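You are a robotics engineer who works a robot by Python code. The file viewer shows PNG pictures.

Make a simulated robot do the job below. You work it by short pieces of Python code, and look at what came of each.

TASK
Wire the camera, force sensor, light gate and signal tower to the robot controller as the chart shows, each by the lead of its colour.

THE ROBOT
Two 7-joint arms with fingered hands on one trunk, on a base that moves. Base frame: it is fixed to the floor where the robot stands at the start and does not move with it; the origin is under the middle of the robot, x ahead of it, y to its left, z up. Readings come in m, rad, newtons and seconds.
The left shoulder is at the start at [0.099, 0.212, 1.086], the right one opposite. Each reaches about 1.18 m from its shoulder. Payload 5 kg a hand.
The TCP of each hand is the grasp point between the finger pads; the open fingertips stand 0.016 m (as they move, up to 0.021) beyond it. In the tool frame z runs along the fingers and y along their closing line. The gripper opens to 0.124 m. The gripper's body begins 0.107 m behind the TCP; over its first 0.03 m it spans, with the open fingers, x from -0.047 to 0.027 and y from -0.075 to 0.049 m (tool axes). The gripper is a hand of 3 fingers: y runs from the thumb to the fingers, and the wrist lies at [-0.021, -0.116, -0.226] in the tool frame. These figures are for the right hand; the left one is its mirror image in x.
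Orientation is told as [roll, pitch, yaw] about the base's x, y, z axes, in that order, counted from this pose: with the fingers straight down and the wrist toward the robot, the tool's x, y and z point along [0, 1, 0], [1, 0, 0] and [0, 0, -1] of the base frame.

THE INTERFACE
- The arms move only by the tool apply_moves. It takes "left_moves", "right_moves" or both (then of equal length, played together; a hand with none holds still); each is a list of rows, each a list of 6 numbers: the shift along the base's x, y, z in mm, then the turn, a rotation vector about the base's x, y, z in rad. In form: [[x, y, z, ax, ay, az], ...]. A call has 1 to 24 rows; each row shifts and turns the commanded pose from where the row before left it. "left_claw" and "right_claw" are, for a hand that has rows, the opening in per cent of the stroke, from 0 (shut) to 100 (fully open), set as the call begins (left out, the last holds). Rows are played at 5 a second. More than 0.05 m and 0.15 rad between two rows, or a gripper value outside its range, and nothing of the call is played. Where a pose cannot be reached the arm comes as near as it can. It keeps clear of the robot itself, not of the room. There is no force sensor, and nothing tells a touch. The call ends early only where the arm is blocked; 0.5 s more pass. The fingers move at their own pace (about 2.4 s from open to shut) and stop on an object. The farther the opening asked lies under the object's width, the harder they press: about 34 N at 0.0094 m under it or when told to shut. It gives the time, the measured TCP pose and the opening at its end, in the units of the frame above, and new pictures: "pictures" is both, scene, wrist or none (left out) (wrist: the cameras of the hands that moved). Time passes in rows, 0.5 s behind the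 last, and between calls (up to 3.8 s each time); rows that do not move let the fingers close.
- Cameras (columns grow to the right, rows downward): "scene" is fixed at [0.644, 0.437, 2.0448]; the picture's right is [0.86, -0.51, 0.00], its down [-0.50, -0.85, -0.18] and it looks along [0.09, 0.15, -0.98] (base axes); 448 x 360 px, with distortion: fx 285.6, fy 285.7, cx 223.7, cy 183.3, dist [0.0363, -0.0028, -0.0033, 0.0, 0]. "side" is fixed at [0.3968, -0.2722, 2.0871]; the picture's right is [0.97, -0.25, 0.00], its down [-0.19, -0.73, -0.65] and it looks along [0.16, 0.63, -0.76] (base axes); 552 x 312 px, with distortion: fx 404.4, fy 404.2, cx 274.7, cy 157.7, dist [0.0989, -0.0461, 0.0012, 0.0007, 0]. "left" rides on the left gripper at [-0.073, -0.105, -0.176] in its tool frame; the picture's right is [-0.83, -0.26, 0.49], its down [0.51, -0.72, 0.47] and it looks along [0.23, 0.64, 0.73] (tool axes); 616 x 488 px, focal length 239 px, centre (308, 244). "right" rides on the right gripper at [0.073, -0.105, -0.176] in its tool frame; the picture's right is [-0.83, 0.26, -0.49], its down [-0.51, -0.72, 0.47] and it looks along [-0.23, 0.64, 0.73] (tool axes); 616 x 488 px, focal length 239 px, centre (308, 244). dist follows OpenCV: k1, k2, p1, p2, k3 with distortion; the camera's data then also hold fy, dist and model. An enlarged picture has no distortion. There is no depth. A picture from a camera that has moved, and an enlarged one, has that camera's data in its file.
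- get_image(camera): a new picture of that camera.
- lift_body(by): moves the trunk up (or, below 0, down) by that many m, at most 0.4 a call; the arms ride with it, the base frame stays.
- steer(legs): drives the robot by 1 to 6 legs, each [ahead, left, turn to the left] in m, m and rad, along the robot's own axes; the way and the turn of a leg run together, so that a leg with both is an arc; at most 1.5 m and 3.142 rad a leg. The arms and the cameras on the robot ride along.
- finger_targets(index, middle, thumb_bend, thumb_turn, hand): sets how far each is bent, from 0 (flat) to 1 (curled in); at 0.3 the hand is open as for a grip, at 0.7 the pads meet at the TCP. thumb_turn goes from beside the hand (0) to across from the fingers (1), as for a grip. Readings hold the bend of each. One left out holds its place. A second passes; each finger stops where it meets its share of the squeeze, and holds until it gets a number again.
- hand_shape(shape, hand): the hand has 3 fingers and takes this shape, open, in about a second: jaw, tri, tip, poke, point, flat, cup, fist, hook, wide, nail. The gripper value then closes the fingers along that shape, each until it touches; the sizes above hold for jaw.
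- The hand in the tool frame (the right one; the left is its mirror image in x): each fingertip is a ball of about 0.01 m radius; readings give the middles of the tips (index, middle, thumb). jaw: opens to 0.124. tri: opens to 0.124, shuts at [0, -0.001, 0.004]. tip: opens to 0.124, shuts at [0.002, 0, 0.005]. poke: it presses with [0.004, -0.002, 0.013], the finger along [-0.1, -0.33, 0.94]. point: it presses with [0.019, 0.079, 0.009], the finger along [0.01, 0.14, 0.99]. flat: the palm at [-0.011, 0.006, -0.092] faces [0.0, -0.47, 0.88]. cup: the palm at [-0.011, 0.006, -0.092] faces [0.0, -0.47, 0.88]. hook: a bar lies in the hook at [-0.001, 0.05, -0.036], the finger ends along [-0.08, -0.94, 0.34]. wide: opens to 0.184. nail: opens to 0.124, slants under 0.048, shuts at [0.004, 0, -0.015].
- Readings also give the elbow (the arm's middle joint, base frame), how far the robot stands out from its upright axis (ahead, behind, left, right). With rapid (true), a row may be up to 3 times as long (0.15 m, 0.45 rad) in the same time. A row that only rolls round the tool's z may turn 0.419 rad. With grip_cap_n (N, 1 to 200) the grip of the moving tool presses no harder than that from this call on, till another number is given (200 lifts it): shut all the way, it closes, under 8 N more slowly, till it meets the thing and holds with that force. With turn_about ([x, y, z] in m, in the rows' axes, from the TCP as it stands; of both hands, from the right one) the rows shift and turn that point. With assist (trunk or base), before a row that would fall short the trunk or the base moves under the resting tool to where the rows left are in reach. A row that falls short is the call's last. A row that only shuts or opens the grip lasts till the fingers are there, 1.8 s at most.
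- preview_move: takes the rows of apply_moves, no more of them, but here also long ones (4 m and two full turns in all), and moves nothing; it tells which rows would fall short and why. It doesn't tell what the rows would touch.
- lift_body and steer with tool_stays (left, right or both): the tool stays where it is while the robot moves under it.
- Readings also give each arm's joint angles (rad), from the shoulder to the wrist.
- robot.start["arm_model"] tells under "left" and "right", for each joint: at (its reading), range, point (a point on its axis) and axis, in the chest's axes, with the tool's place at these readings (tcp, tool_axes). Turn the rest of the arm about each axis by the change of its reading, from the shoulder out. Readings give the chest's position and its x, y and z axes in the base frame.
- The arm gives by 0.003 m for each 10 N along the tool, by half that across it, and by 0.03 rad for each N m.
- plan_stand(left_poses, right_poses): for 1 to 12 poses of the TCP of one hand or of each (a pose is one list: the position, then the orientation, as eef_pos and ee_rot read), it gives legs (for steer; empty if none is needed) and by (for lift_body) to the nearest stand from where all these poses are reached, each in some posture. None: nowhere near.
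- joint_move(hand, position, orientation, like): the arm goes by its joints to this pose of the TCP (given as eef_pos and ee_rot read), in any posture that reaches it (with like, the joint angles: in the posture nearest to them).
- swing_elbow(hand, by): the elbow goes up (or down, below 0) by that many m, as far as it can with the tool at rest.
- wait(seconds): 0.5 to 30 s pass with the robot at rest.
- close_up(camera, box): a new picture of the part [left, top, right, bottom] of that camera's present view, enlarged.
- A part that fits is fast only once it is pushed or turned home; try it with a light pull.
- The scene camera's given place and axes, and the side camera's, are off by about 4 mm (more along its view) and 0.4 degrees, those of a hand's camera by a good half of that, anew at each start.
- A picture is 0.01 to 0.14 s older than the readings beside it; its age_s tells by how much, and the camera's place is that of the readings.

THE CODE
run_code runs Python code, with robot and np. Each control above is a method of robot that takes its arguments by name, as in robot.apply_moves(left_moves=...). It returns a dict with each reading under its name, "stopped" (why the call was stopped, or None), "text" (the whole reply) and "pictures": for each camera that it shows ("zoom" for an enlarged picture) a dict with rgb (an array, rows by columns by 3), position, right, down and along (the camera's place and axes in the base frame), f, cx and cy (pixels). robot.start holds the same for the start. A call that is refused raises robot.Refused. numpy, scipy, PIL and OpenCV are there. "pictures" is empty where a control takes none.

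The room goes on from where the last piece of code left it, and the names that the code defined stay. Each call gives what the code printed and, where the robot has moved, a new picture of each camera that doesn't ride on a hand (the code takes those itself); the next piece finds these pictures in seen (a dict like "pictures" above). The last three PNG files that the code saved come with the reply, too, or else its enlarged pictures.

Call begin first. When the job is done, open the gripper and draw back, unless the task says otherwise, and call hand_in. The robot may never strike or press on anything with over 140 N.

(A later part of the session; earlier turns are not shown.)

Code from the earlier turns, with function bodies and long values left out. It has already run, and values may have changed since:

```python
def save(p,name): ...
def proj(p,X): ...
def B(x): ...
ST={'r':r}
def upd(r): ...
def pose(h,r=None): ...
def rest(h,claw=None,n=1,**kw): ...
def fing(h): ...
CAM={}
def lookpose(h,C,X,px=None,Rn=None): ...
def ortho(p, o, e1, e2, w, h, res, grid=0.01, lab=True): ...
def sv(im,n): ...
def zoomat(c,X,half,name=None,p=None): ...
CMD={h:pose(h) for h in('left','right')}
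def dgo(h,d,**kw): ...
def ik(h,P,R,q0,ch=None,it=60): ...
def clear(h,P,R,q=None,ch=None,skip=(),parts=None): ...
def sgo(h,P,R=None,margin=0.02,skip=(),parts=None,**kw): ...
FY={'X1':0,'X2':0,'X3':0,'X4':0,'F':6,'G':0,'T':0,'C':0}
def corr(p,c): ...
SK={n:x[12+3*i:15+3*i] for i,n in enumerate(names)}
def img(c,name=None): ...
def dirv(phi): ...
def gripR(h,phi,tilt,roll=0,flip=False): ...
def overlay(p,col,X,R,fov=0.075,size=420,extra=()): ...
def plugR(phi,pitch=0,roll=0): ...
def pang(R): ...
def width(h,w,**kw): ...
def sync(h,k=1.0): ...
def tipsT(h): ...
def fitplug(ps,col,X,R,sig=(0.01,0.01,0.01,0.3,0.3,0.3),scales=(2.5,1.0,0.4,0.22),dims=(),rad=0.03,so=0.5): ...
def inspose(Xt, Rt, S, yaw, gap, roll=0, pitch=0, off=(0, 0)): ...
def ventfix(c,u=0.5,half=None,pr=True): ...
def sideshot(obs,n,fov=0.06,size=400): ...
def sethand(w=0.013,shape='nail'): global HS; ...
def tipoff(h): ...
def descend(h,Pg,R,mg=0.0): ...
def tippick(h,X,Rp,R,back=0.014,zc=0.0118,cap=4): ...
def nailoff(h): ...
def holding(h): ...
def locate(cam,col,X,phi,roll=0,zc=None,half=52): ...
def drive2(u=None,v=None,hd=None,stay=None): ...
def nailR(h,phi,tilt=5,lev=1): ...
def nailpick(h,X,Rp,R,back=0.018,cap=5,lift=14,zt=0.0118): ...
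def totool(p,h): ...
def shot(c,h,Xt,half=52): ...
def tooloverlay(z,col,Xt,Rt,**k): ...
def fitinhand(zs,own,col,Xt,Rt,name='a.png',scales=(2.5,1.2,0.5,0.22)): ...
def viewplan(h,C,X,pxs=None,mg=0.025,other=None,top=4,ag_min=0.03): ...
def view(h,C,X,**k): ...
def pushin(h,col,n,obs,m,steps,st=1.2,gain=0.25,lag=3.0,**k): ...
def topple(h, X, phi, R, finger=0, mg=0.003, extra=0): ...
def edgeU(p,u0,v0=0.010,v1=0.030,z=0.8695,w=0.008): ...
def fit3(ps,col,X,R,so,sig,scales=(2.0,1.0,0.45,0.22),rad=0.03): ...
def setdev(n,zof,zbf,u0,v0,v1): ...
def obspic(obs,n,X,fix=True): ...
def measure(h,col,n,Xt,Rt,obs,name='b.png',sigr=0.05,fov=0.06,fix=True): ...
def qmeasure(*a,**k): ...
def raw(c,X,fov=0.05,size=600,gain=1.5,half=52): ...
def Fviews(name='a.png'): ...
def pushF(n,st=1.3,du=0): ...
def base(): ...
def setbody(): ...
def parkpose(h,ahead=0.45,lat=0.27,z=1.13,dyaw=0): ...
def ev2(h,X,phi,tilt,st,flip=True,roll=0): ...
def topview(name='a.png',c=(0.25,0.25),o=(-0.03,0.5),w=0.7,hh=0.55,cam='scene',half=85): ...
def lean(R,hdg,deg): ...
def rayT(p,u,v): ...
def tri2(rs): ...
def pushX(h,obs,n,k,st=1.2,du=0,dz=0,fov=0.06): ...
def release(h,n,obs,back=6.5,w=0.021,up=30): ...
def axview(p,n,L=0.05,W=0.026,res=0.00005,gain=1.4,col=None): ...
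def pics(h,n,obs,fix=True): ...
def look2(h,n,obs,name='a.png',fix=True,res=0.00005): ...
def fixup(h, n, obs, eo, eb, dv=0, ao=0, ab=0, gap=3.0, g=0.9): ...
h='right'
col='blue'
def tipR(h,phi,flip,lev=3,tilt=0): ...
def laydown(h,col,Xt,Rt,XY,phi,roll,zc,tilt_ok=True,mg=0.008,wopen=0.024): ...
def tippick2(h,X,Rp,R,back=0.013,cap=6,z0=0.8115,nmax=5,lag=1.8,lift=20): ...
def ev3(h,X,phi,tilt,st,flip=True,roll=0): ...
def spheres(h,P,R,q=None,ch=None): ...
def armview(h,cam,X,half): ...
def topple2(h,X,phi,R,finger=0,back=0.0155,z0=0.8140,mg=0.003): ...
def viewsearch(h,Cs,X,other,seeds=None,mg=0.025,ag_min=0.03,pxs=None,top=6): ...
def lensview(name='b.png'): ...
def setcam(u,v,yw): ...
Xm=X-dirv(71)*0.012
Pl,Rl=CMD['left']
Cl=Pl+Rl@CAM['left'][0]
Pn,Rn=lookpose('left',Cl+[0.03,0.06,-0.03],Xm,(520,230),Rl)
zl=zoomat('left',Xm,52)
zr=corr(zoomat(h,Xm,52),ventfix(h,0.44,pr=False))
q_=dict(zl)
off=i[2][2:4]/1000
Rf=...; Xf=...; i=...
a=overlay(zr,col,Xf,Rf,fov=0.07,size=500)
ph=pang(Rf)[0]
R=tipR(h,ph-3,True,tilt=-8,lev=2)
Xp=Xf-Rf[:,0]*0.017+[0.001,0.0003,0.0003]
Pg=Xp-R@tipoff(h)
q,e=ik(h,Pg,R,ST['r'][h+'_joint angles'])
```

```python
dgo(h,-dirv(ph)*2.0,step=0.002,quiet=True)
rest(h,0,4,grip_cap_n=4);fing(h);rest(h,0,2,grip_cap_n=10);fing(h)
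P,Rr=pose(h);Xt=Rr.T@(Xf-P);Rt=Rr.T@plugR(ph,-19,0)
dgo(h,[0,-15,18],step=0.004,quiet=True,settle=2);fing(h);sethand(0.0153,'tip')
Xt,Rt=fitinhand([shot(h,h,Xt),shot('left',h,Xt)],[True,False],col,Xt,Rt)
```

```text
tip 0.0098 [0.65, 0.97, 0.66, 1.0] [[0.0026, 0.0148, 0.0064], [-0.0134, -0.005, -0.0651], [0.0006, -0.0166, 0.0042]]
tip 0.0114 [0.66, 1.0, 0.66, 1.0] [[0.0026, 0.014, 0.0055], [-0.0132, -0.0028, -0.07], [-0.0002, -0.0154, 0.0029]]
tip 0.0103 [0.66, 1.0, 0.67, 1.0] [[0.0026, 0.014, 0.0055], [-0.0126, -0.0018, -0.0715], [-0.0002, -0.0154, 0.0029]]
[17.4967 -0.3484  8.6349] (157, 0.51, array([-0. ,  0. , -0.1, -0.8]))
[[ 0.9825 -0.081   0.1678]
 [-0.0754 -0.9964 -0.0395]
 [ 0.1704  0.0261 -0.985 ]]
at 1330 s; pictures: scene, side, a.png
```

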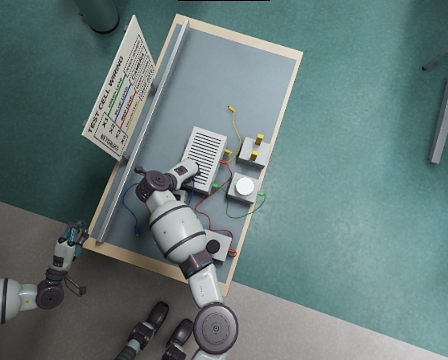

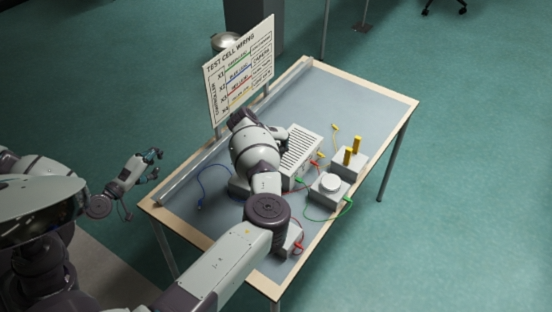

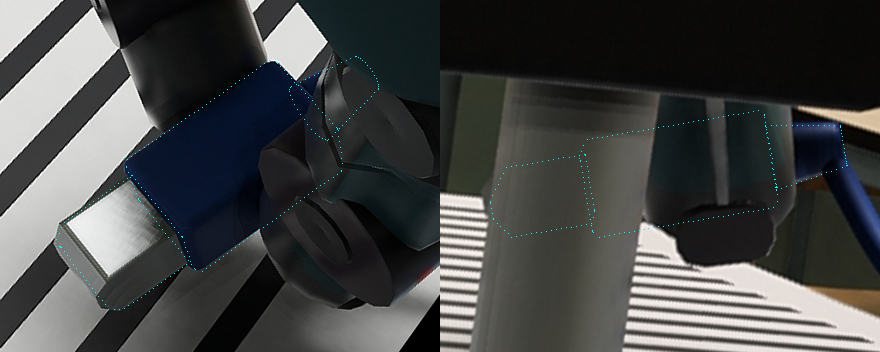

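```python
R=gripR(h,80,5,0,True)
sgo(h,[0.37,0.245,0.945],R,margin=0.01,step=0.01,quiet=True)
sgo(h,[0.27,0.225,0.935],gripR(h,90,8,0,True),margin=0.01,step=0.012,quiet=True)
sgo(h,[0.17,0.26,0.93],gripR(h,100,8,0,True),margin=0.01,step=0.012,quiet=True)
sgo(h,[0.10,0.34,0.95],gripR(h,110,5,0,True),margin=0.01,step=0.012,quiet=True);fing(h)
a=raw('left',[0.22,0.42,0.82],fov=0.3,size=550,half=160,gain=1.4)
sgo(h,[0.08,0.38,1.06],lean(gripR(h,110,5,0,True),30,10),margin=0.01,step=0.008,quiet=True);fing(h)
b=raw('left',[0.22,0.42,0.82],fov=0.3,size=550,half=160,gain=1.4)
sv(np.hstack([a,b]),'a.png')
```

```text
tip 0.0096 [0.66, 1.0, 0.67, 1.0] [[0.0026, 0.014, 0.0055], [-0.0126, -0.0018, -0.0715], [0.0001, -0.0165, 0.0039]]
tip 0.0096 [0.66, 1.0, 0.67, 1.0] [[0.0026, 0.014, 0.0055], [-0.0126, -0.0018, -0.0715], [0.0001, -0.0165, 0.0039]]
at 1342 s; pictures: scene, side, a.png
```

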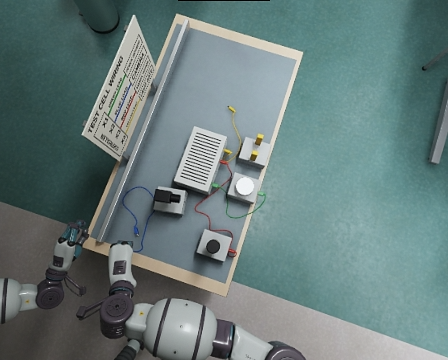

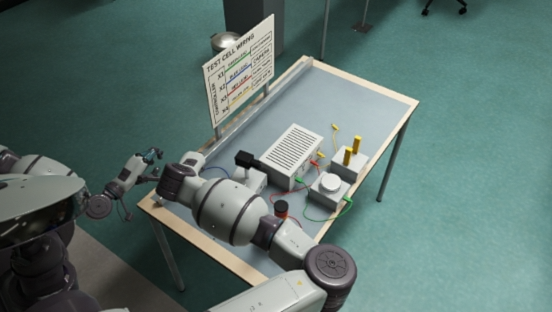

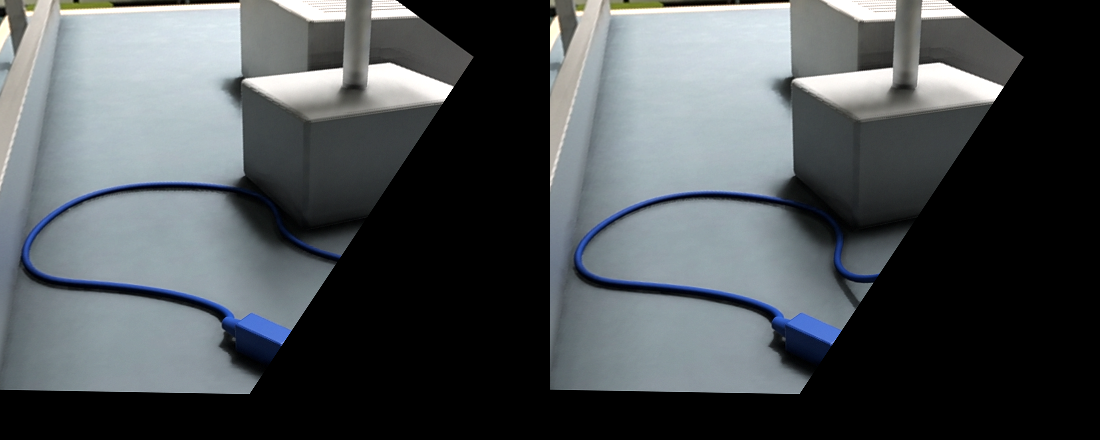

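```python
ims=[]
for P_,ln in (([0.08,0.40,1.18],20),([0.08,0.40,1.29],28)):
    sgo(h,P_,lean(gripR(h,110,5,0,True),30,ln),margin=0.01,step=0.008,quiet=True);fing(h)
    ims.append(raw('left',[0.22,0.42,0.84],fov=0.3,size=550,half=160,gain=1.4))
sv(np.hstack(ims),'a.png')
```

```text
tip 0.0096 [0.66, 1.0, 0.67, 1.0] [[0.0026, 0.014, 0.0055], [-0.0126, -0.0018, -0.0715], [0.0001, -0.0165, 0.0039]]
tip 0.0096 [0.66, 1.0, 0.67, 1.0] [[0.0026, 0.014, 0.0055], [-0.0126, -0.0018, -0.0715], [0.0001, -0.0165, 0.0039]]
at 1349 s; pictures: scene, side, a.png
```

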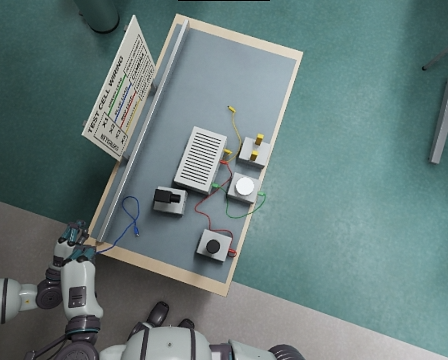

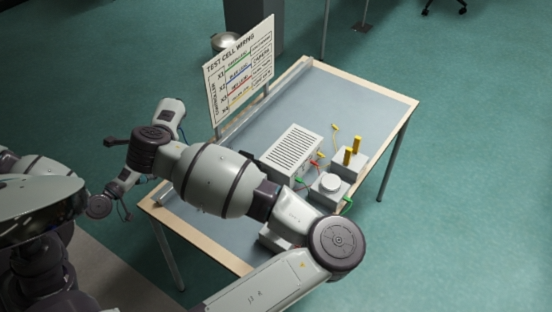

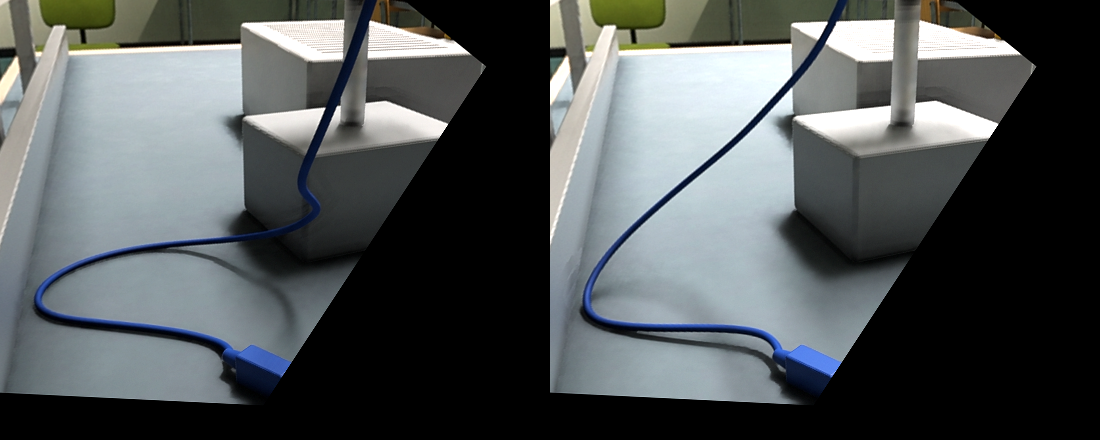

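```python
sgo(h,[0.06,0.30,1.16],lean(gripR(h,105,5,0,True),20,18),margin=0.01,step=0.012,quiet=True)
sgo(h,[0.06,0.22,1.02],lean(gripR(h,100,8,0,True),10,5),margin=0.01,step=0.012,quiet=True)
sgo(h,[0.14,0.23,0.95],gripR(h,95,8,0,True),margin=0.01,step=0.012,quiet=True)
sgo(h,[0.30,0.20,0.95],gripR(h,90,10,0,True),margin=0.01,step=0.012,quiet=True);fing(h)
sethand(0.03,'nail');Pl,Rl=CMD['left'];Cl=Pl+Rl@CAM['left'][0]
Pn,Rn=lookpose('left',[-0.08,0.33,0.98],[0.25,0.3,0.82],(500,250),Rl)
try: sgo('left',Pn,Rn,settle=2)
except RuntimeError as e: print(e)
sethand(0.0153,'tip')
save(img('left'),'b.png');topview(c=(0.25,0.35),o=(0.0,0.58),w=0.55,hh=0.45)
```

```text
tip 0.0079 [0.65, 1.0, 0.67, 1.0] [[0.0035, 0.0152, 0.0054], [-0.0126, -0.0018, -0.0715], [0.0011, -0.0156, 0.0036]]
left at [0.0983 0.4484 0.9444] err mm [ 0.4  1.  -0.7] rot deg [ 0.15 -0.13  0.32] w 0.0318 q [-0.06  0.83 -0.46  2.42 -0.93 -1.35  1.3 ]
at 1363 s; pictures: scene, side, b.png, a.png
```

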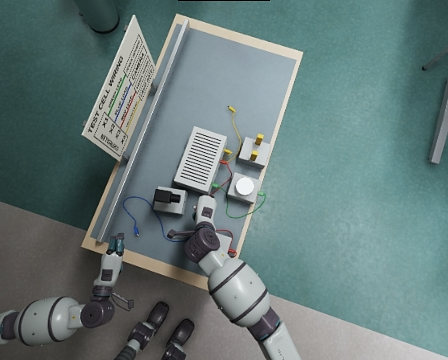

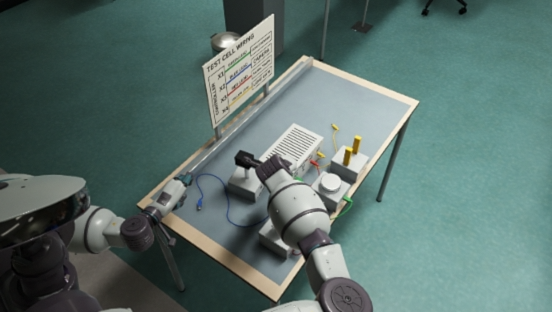

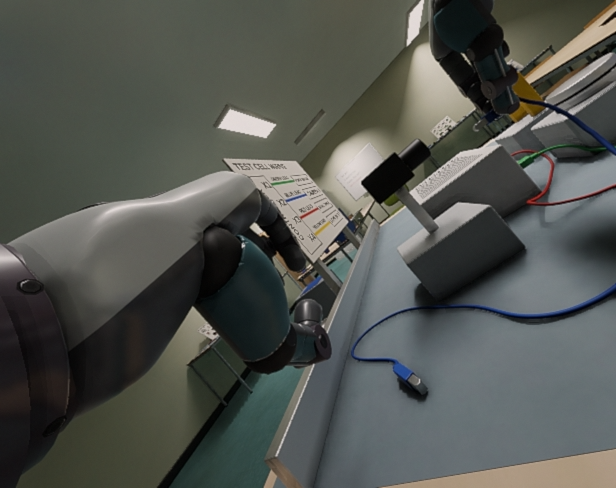

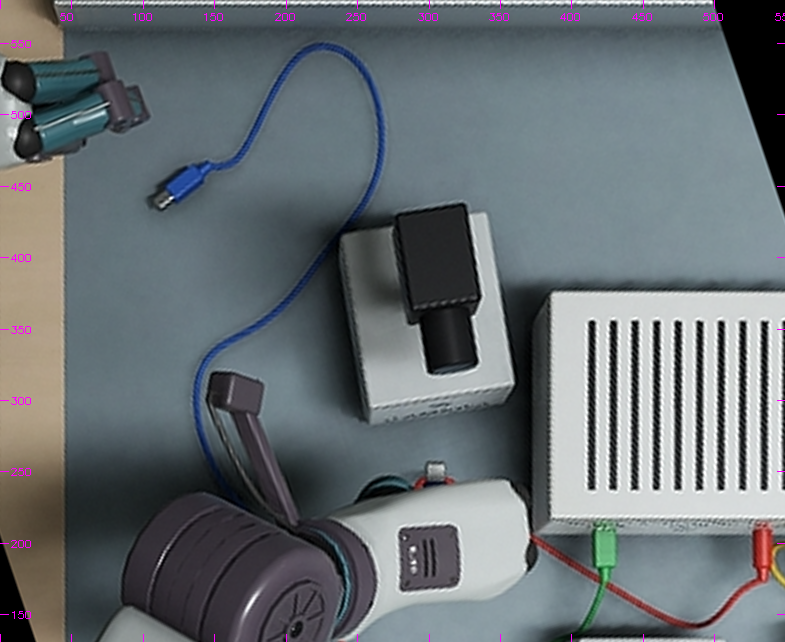

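```python
sgo(h,[0.14,0.23,0.98],gripR(h,90,8,0,True),margin=0.01,step=0.015,quiet=True)
sgo(h,[0.05,0.16,1.02],gripR(h,85,5,0,True),margin=0.01,step=0.015,quiet=True)
sgo(h,[0.05,0.0,1.02],gripR(h,80,5,0,True),margin=0.01,step=0.010,quiet=True);fing(h)
a=ortho(zoomat('scene',[0.2,0.3,0.8],85),[0,0.58,0.805],[1,0,0],[0,-1,0],0.4,0.55,0.0009,grid=0.05)
sgo(h,[0.06,-0.10,1.02],gripR(h,75,5,0,True),margin=0.01,step=0.006,quiet=True);fing(h)
b=ortho(zoomat('scene',[0.2,0.3,0.8],85),[0,0.58,0.805],[1,0,0],[0,-1,0],0.4,0.55,0.0009,grid=0.05)
sv(np.hstack([a,b]),'a.png')
```

```text
tip 0.0085 [0.66, 1.0, 0.67, 1.0] [[0.0023, 0.0133, 0.0048], [-0.0126, -0.0018, -0.0715], [0.0, -0.0159, 0.0036]]
tip 0.0085 [0.66, 1.0, 0.67, 1.0] [[0.0023, 0.0133, 0.0048], [-0.0126, -0.0018, -0.0715], [0.0, -0.0159, 0.0036]]
at 1375 s; pictures: scene, side, a.png
```

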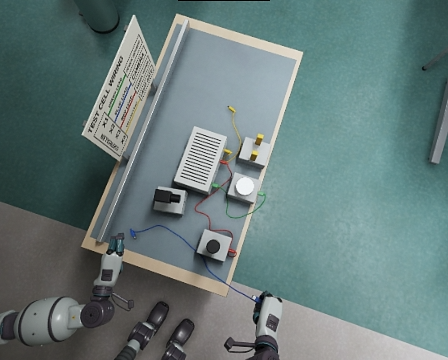

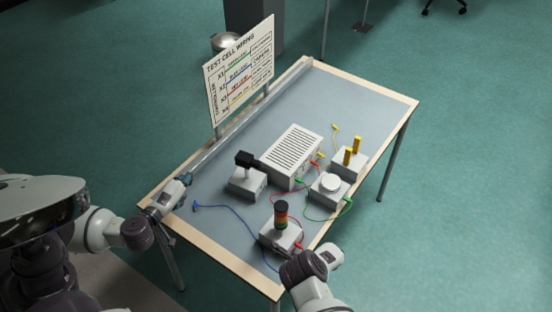

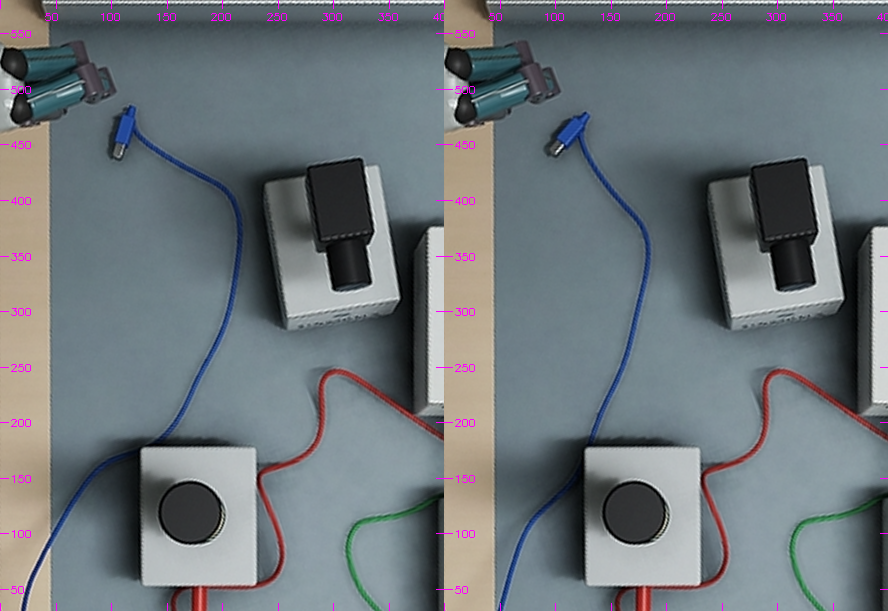

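```python
def tv(): return ortho(zoomat('scene',[0.25,0.3,0.8],85),[0,0.55,0.805],[1,0,0],[0,-1,0],0.5,0.5,0.0011,grid=0.05)
sgo(h,[0.05,0.03,1.14],lean(gripR(h,85,5,0,True),0,12),margin=0.01,step=0.012,quiet=True)
sgo(h,[0.07,0.22,1.24],lean(gripR(h,95,5,0,True),10,22),margin=0.01,step=0.012,quiet=True);fing(h);a=tv()
sgo(h,[0.20,0.22,1.18],lean(gripR(h,92,8,0,True),0,12),margin=0.01,step=0.012,quiet=True);b=tv()
sgo(h,[0.33,0.185,1.05],gripR(h,90,10,0,True),margin=0.01,step=0.012,quiet=True);fing(h);c=tv()
sv(np.hstack([a,b,c]),'a.png');save(img('left'),'b.png')
```

```text
tip 0.0085 [0.66, 1.0, 0.67, 1.0] [[0.0023, 0.0133, 0.0048], [-0.0126, -0.0018, -0.0715], [0.0004, -0.016, 0.0025]]
tip 0.0085 [0.66, 1.0, 0.67, 1.0] [[0.0023, 0.0133, 0.0048], [-0.0126, -0.0018, -0.0715], [0.0004, -0.016, 0.0025]]
at 1390 s; pictures: scene, side, a.png, b.png
```

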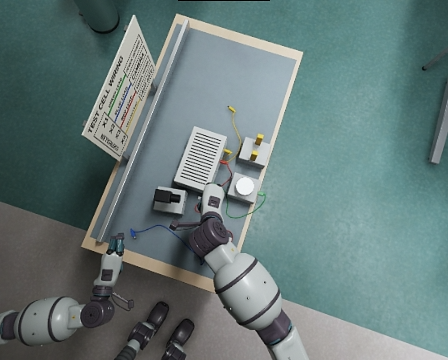

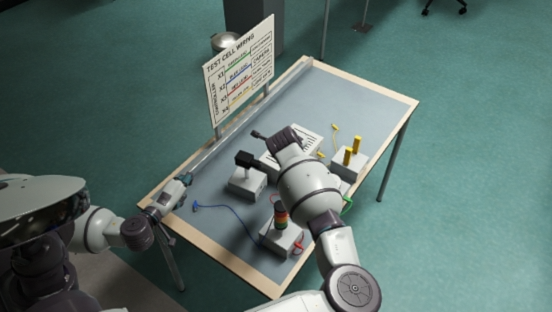

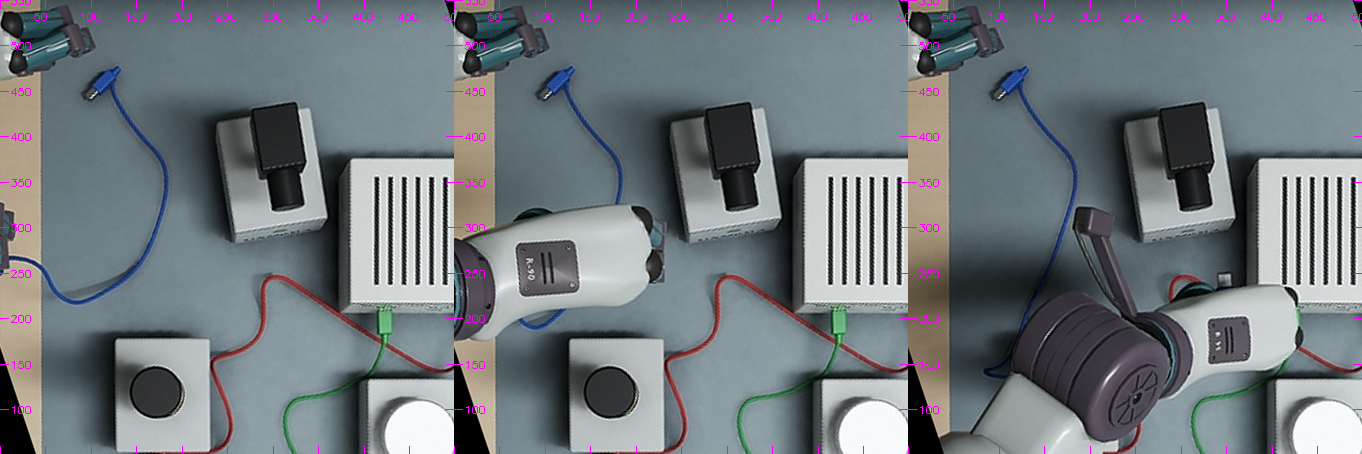

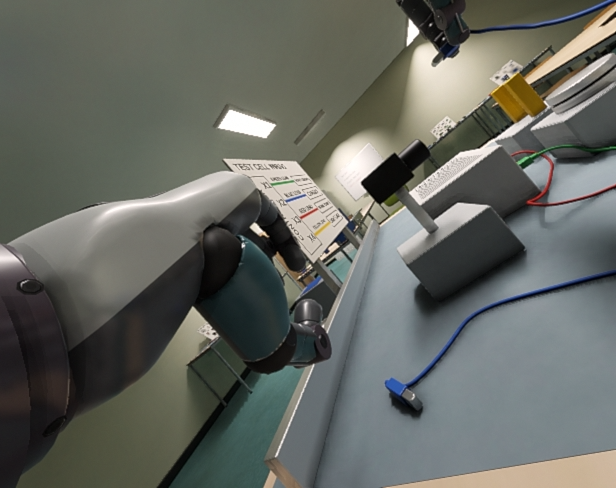

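```python
sethand(0.03,'nail');Pl,Rl=CMD['left'];Cl=Pl+Rl@CAM['left'][0]
Pn,Rn=lookpose('left',[-0.08,0.33,0.98],[0.18,0.14,0.9],(490,230),Rl)
try: sgo('left',Pn,Rn,settle=2)
except RuntimeError as e: print(e)
sethand(0.0153,'tip')
save(img('left'),'a.png');save(img('right'),'b.png');sv(raw('side',[0.17,0.15,0.9],fov=0.4,size=700,half=80,gain=1.2),'c.png')
```

```text
left at [0.1318 0.3464 0.9462] err mm [-0.8  0.1  0.4] rot deg [ 0.02 -0.19  0.02] w 0.0318 q [ 0.01  0.94 -0.5   2.33 -0.95 -0.85  1.62]
at 1392 s; pictures: scene, side, a.png, b.png, c.png
```

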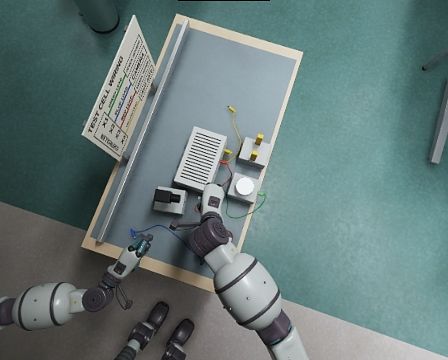

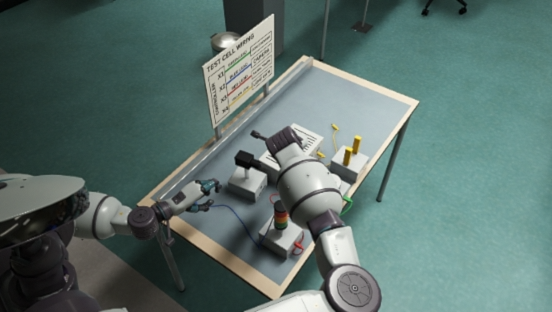

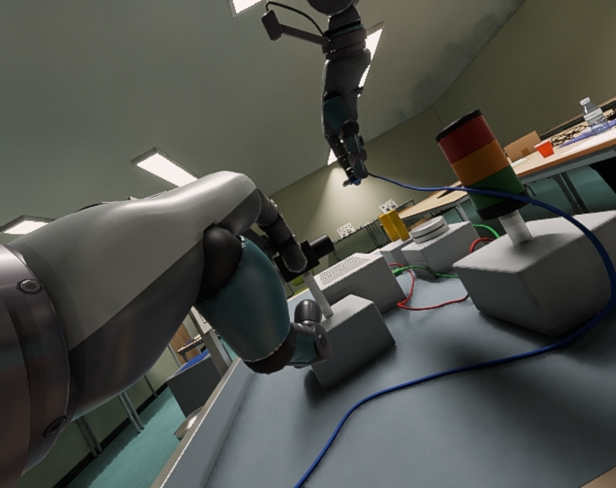

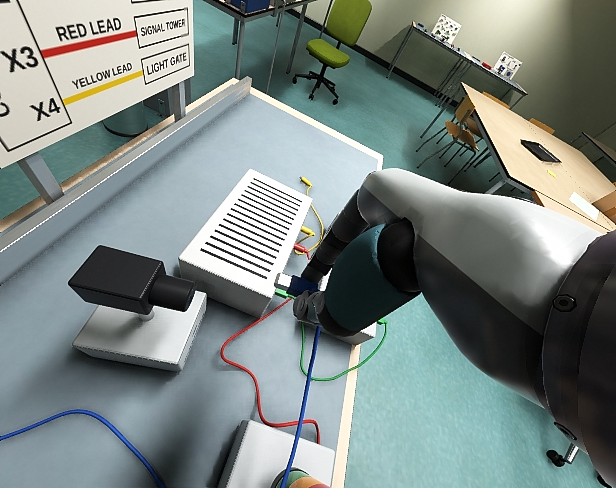

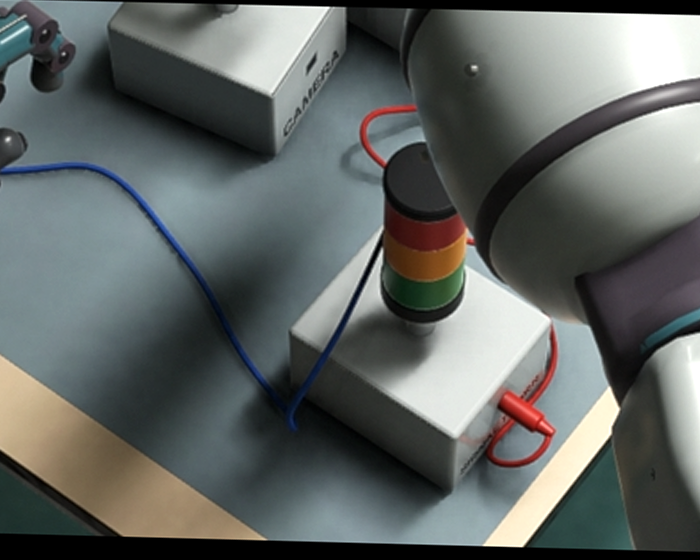

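```python
ims=[]
for P_ in ([0.38,0.22,1.06],[0.44,0.21,1.05],[0.475,0.175,1.02]):
    sgo(h,P_,gripR(h,90,10,0,True),margin=0.01,step=0.008,quiet=True);fing(h)
    ims.append(raw('left',[0.17,0.2,0.86],fov=0.25,size=450,half=150,gain=1.5))
sv(np.hstack(ims),'a.png');save(img('right'),'b.png')
```

```text
tip 0.0085 [0.66, 1.0, 0.67, 1.0] [[0.0023, 0.0133, 0.0048], [-0.0126, -0.0018, -0.0715], [0.0004, -0.016, 0.0025]]
tip 0.0086 [0.66, 1.0, 0.67, 1.0] [[0.0023, 0.0133, 0.0048], [-0.0126, -0.0018, -0.0715], [0.0004, -0.016, 0.0025]]
tip 0.0086 [0.66, 1.0, 0.67, 1.0] [[0.0023, 0.0133, 0.0048], [-0.0126, -0.0018, -0.0715], [0.0004, -0.016, 0.0025]]
at 1398 s; pictures: scene, side, a.png, b.png
```

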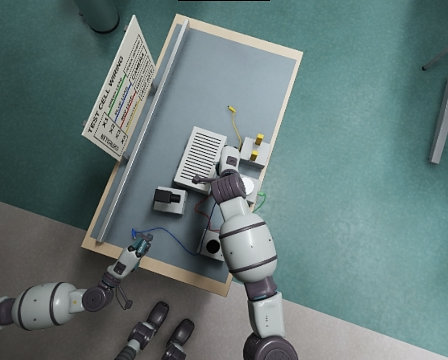

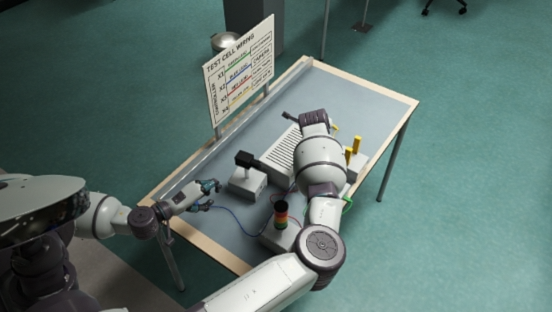

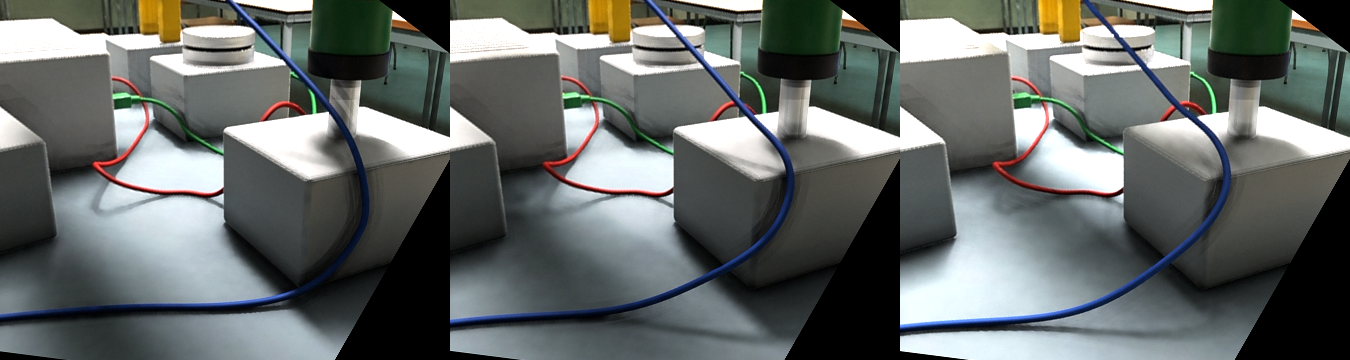

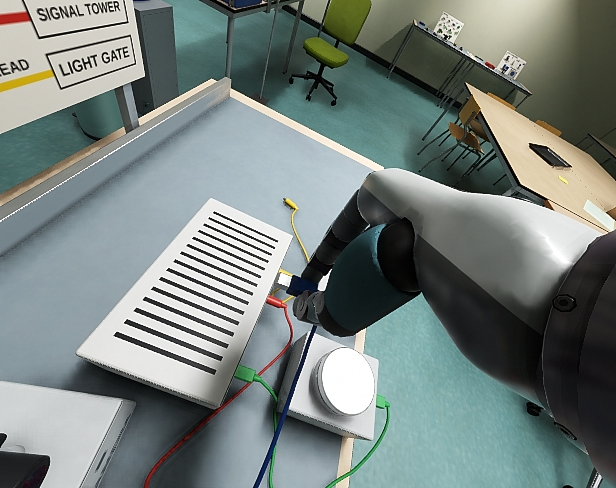

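```python
sgo(h,[0.49,0.30,1.05],gripR(h,90,10,0,True),margin=0.01,step=0.008,quiet=True);fing(h)
a=raw('left',[0.17,0.2,0.86],fov=0.25,size=450,half=150,gain=1.5)
sgo(h,[0.47,0.24,0.97],gripR(h,90,10,0,True),margin=0.01,step=0.008,quiet=True)
sgo(h,[0.472,0.17,0.96],gripR(h,90,10,0,True),margin=0.01,step=0.008,quiet=True);fing(h)
b=raw('left',[0.17,0.2,0.86],fov=0.25,size=450,half=150,gain=1.5);sv(np.hstack([a,b]),'a.png')
drive2(hd=8,stay='both');drive2(-0.42,0.05,stay='both');fing(h)
n='X2';Pq,Rq=inspose(Xt,Rt,SK[n],FY[n],0.0);q,e=ik(h,Pq,Rq,ST['r'][h+'_joint angles']);oth=spheres(h,Pq,Rq,q);print(q.round(2),clear(h,Pq,Rq,q,skip=('ctl','pX1','pX3','force')))
sethand(0.03,'nail')
VS=viewsearch('left',[[0.03,0.188,0.97],[0.09,0.19,0.97]],SK[n],oth,pxs=[(190,240),(80,230),(90,380),(90,90)],top=5)
sethand(0.0153,'tip')
```

```text
tip 0.0086 [0.66, 1.0, 0.67, 1.0] [[0.0023, 0.0133, 0.0048], [-0.0126, -0.0018, -0.0715], [0.0004, -0.016, 0.0025]]
tip 0.0084 [0.66, 1.0, 0.67, 1.0] [[0.0031, 0.0138, 0.0052], [-0.0126, -0.0018, -0.0715], [-0.0004, -0.0159, 0.0042]]
drive None [-0.4507  0.2495  0.    ] 7.5 [0.1344 0.3419 0.9467] [0.47   0.1632 0.9608] [ 1.55  0.7  -1.45  1.36  0.93 -0.93  1.04]
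drive None [-0.4156  0.0459  0.    ] 7.9 [0.1314 0.3385 0.946 ] [0.4703 0.1637 0.9608] [ 1.56  0.41 -1.47  1.32  0.79 -1.07  1.26]
tip 0.0071 [0.66, 1.0, 0.67, 1.0] [[0.0031, 0.0138, 0.0052], [-0.0126, -0.0018, -0.0715], [-0.0006, -0.0154, 0.0043]]
[ 1.46  0.3  -1.5   1.11  0.72 -0.99  1.33] (0.0349, 'table', 'tips')
1.02 [0.03  0.188 0.97 ] (526, 380) -40 [0.188 0.335 0.953] [ 0.05  0.11 -0.22  2.03 -1.54 -0.61  2.01] (0.0764, 'camhead', 'idx1') (0.201, 'idx1', 'cam')
0.99 [0.09 0.19 0.97] (526, 380) 0 [0.275 0.285 1.028] [ 0.38  0.5  -0.54  1.98 -1.37 -0.63  1.54] (0.0332, 'lens', 'tips') (0.081, 'idx1', 'cam')
0.99 [0.03  0.188 0.97 ] (526, 380) -20 [0.201 0.317 0.998] [ 0.12  0.29 -0.32  2.06 -1.56 -0.61  1.83] (0.0772, 'camhead', 'tips') (0.168, 'idx1', 'cam')
0.98 [0.09 0.19 0.97] (526, 380) 20 [0.284 0.241 1.051] [ 0.54  0.62 -0.72  2.01 -1.27 -0.58  1.28] (0.0446, 'lens', 'thumb1') (0.045, 'idx1', 'fore')
0.97 [0.03  0.188 0.97 ] (426, 240) -60 [0.187 0.256 0.838] [ 0.14  0.37 -0.45  2.02 -0.66 -0.83  1.93] (0.0254, 'table', 'thumb1') (0.224, 'idx2', 'cam')
at 1417 s; pictures: scene, side, a.png
```

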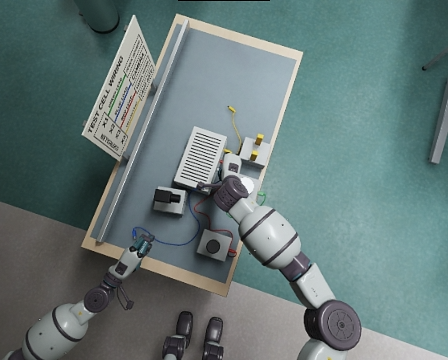

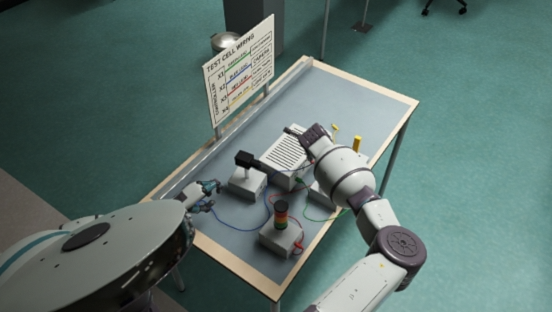

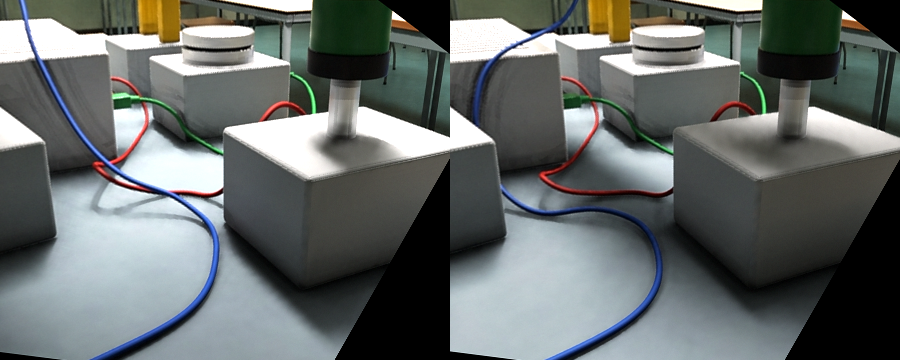

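```python
sgo(h,[0.46,0.08,0.98],gripR(h,90,10,0,True),margin=0.01,step=0.008,quiet=True)
sgo(h,[0.47,0.12,0.95],gripR(h,90,10,0,True),margin=0.01,step=0.008,quiet=True)
sethand(0.03,'nail');s,C,px,ro,P,R,q,c,ag=VS[0];sgo('left',P,R,margin=0.02,settle=2);sethand(0.0153,'tip')
Pq,Rq=inspose(Xt,Rt,SK[n],FY[n],0.02);sgo(h,Pq+[0,0,0.075],Rq,margin=0.006,step=0.008,settle=2);fing(h)
sv(raw('left',[0.42,0.2,0.87],fov=0.25,size=800,half=110,gain=1.3),'b.png')
rest(h,0,2,grip_cap_n=18)
Xt,Rt=fitinhand([shot(h,h,Xt),shot('left',h,Xt)],[True,False],col,Xt,Rt)
```

```text
left at [0.1886 0.3359 0.953 ] err mm [ 0.8  1.4 -0.3] rot deg [-0.09 -0.05 -0.37] w 0.0318 q [ 0.08  0.22 -0.3   2.03 -1.48 -0.72  2.02]
right at [0.4727 0.1624 0.9264] err mm [-0.8  0.4  0.9] rot deg [-0.4  -0.22  0.26] w 0.0075 q [ 1.53  0.38 -1.47  1.25  0.77 -1.09  1.31]
tip 0.0075 [0.66, 1.0, 0.67, 1.0] [[0.0031, 0.0138, 0.0052], [-0.0126, -0.0018, -0.0715], [-0.0001, -0.0157, 0.004]]
[17.8236 -2.2081  9.5819] (291, 0.44, array([ 0. ,  0. , -0.9,  0.4]))
[[ 0.9787 -0.1219  0.1653]
 [-0.1246 -0.9922  0.0061]
 [ 0.1633 -0.0266 -0.9862]]
at 1426 s; pictures: scene, side, b.png, a.png
```

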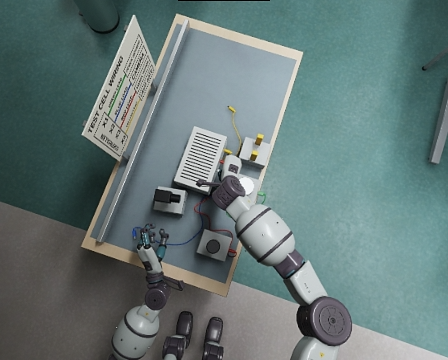

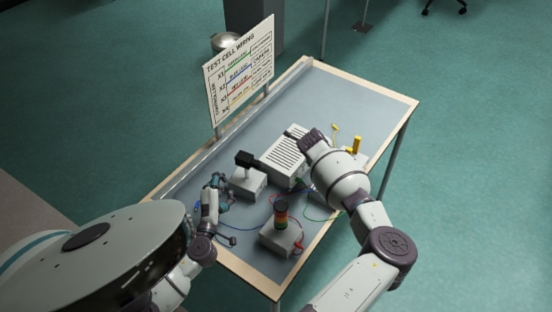

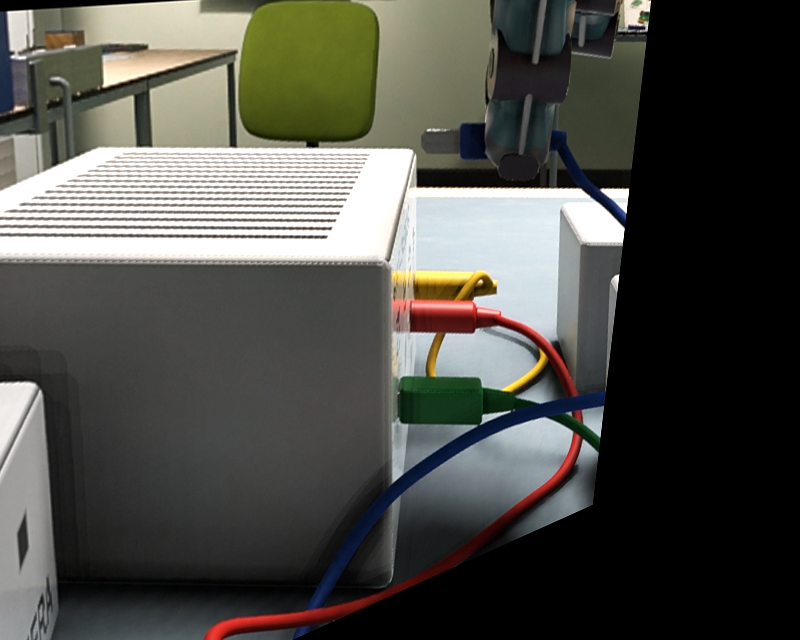

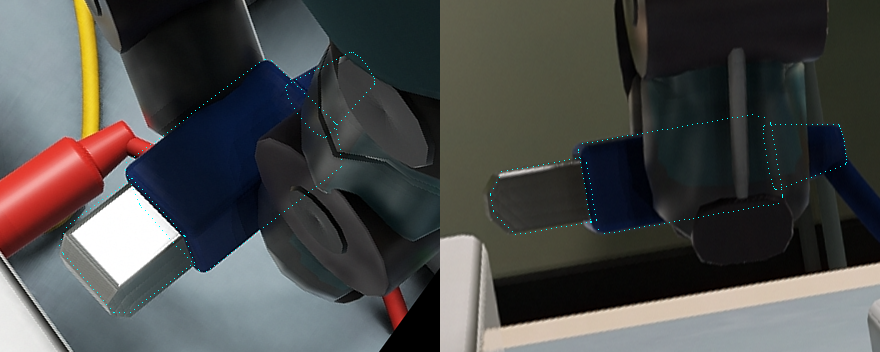

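```python
Pq,Rq=inspose(Xt,Rt,SK[n],FY[n],0.0185);q,e=ik(h,Pq,Rq,ST['r'][h+'_joint angles']);print(clear(h,Pq,Rq,q),clear(h,Pq,Rq,q,skip=('pX1',)))
sgo(h,Pq+[0,0,0.04],Rq,margin=0.003,step=0.006,settle=1,quiet=True);sync(h)
sgo(h,Pq+[0,0,0.015],Rq,margin=0.003,step=0.005,settle=1,quiet=True);sync(h,0.5)
sgo(h,Pq+[0,0,0.001],Rq,margin=0.002,step=0.003,settle=2)
print(ventfix('left',SK[n][0]-0.04))
look2(h,n,'left')
sv(np.hstack([sideshot('left','X1',fov=0.05,size=400),sideshot('left','X3',fov=0.05,size=400),raw('left',SK[n]+[0,-0.03,0],fov=0.1,size=400)]),'b.png')
```

```text
(0.0067, 'pX1', 'thumb1') (0.0068, 'force', 'mid')
right at [0.4731 0.1655 0.8518] err mm [-1.   2.6 -0.7] rot deg [ 0.14 -0.19 -0.19] w 0.0067 q [ 1.44  0.33 -1.5   1.18  0.62 -1.03  1.44]
left vents 15 [ 0.1 -1.1  0.5 -0.4 -1.5  0.8] rms px 0.15
[ 0.0001 -0.0011  0.0005 -0.0004 -0.0015  0.0008]
meas-cmd [-1.   2.6 -0.7] [0.4731 0.1655 0.8518]
at 1431 s; pictures: scene, side, a.png, b.png
```

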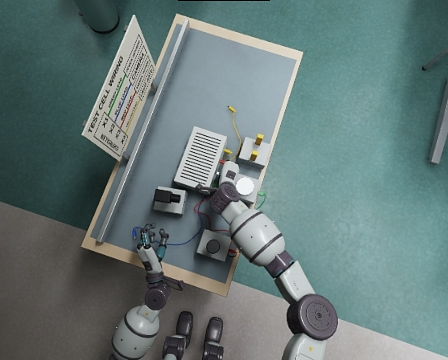

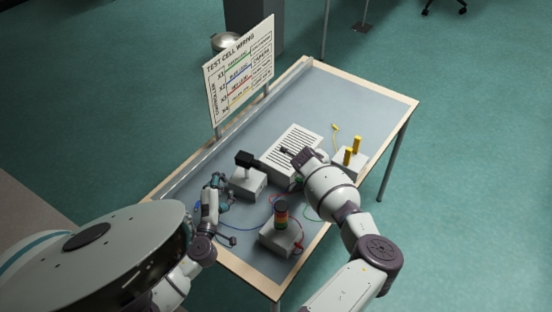

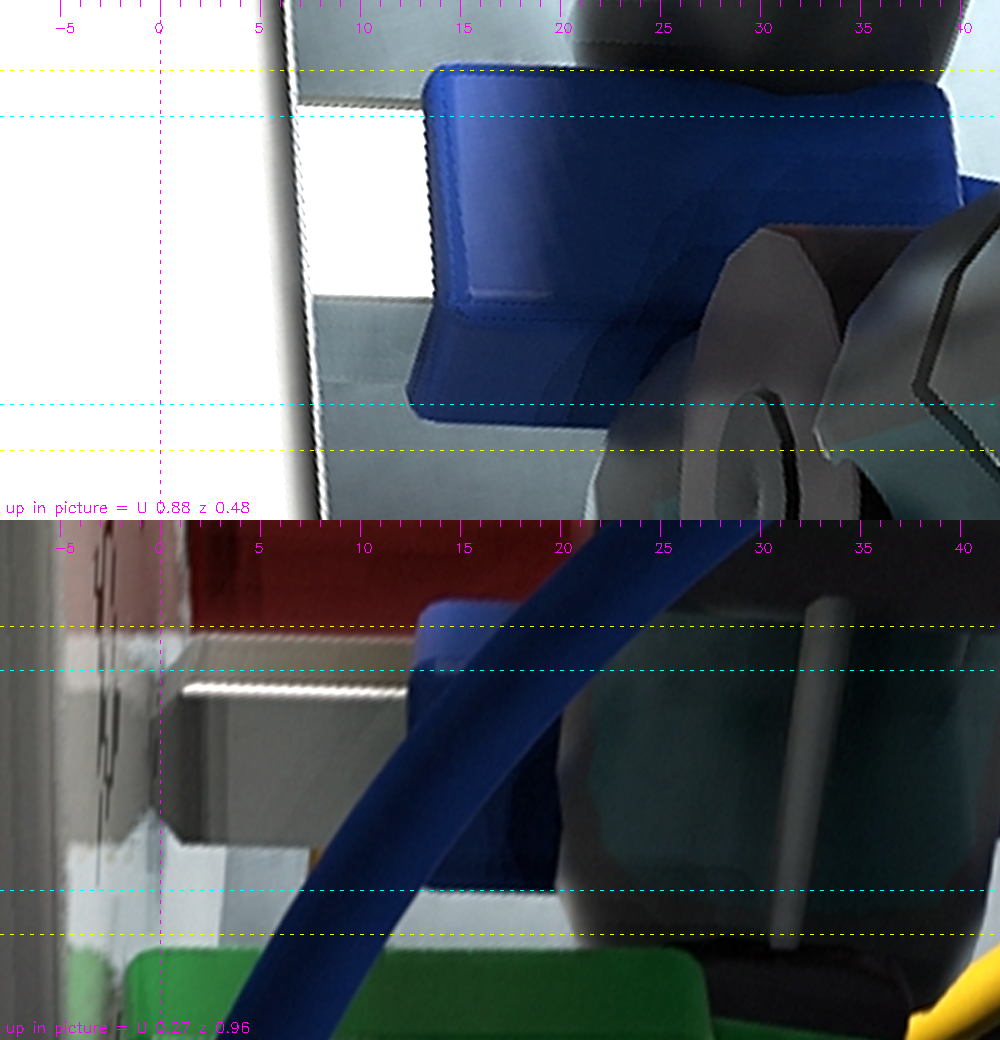

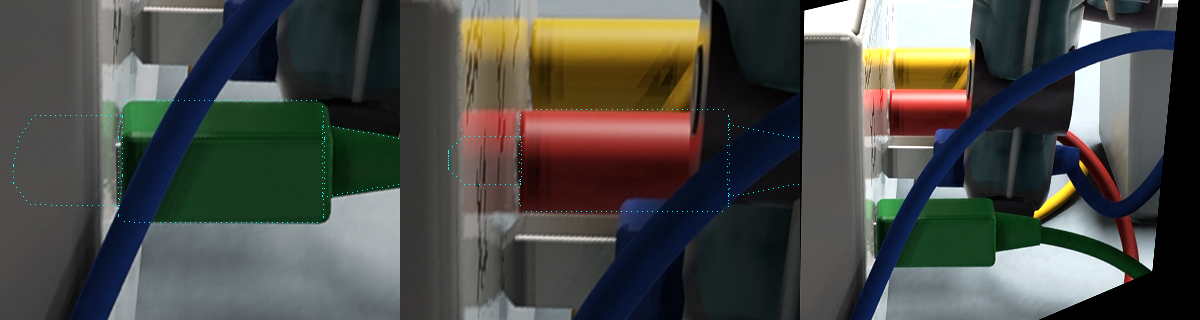

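```python
dgo(h,[0,-1.0,0],step=0.002,quiet=True)
fixup(h,n,'left',0.75,2.0,dv=0,ao=2.0,ab=0.6,gap=1,g=0.85)
look2(h,n,'left')
```

```text
off [-0.29  2.16] ang [ 2.3 -0. ]
meas-cmd [ 0.7  2.5 -0.6] [0.4765 0.1644 0.8501]
at 1432 s; pictures: scene, side, a.png
```

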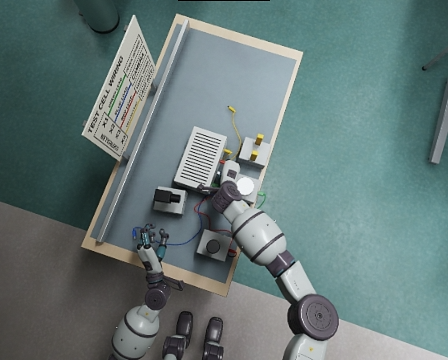

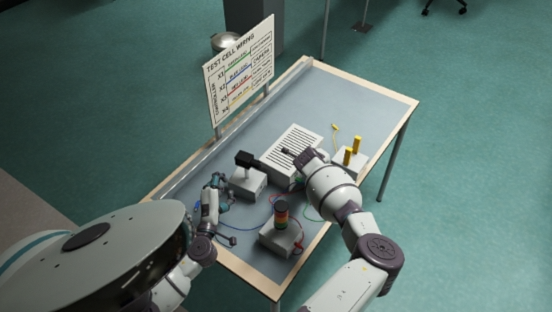

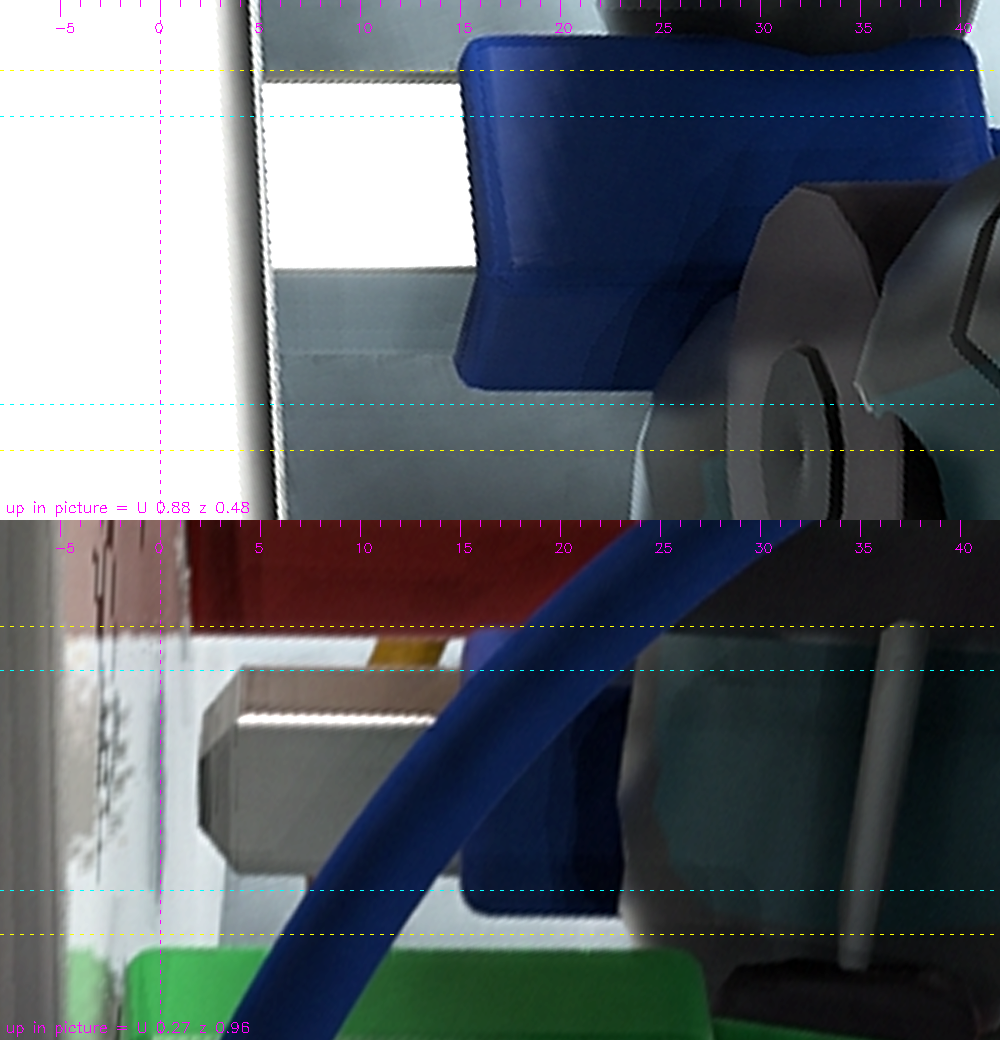

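```python
fixup(h,n,'left',2.3,0.8,dv=0.5,gap=2,g=0.8)
look2(h,n,'left',res=0.00006)
```

```text
off [2.54 0.12] ang [0. 0.]
meas-cmd [-0.5  0.4 -2.5] [0.4734 0.1629 0.8481]
at 1433 s; pictures: scene, side, a.png
```

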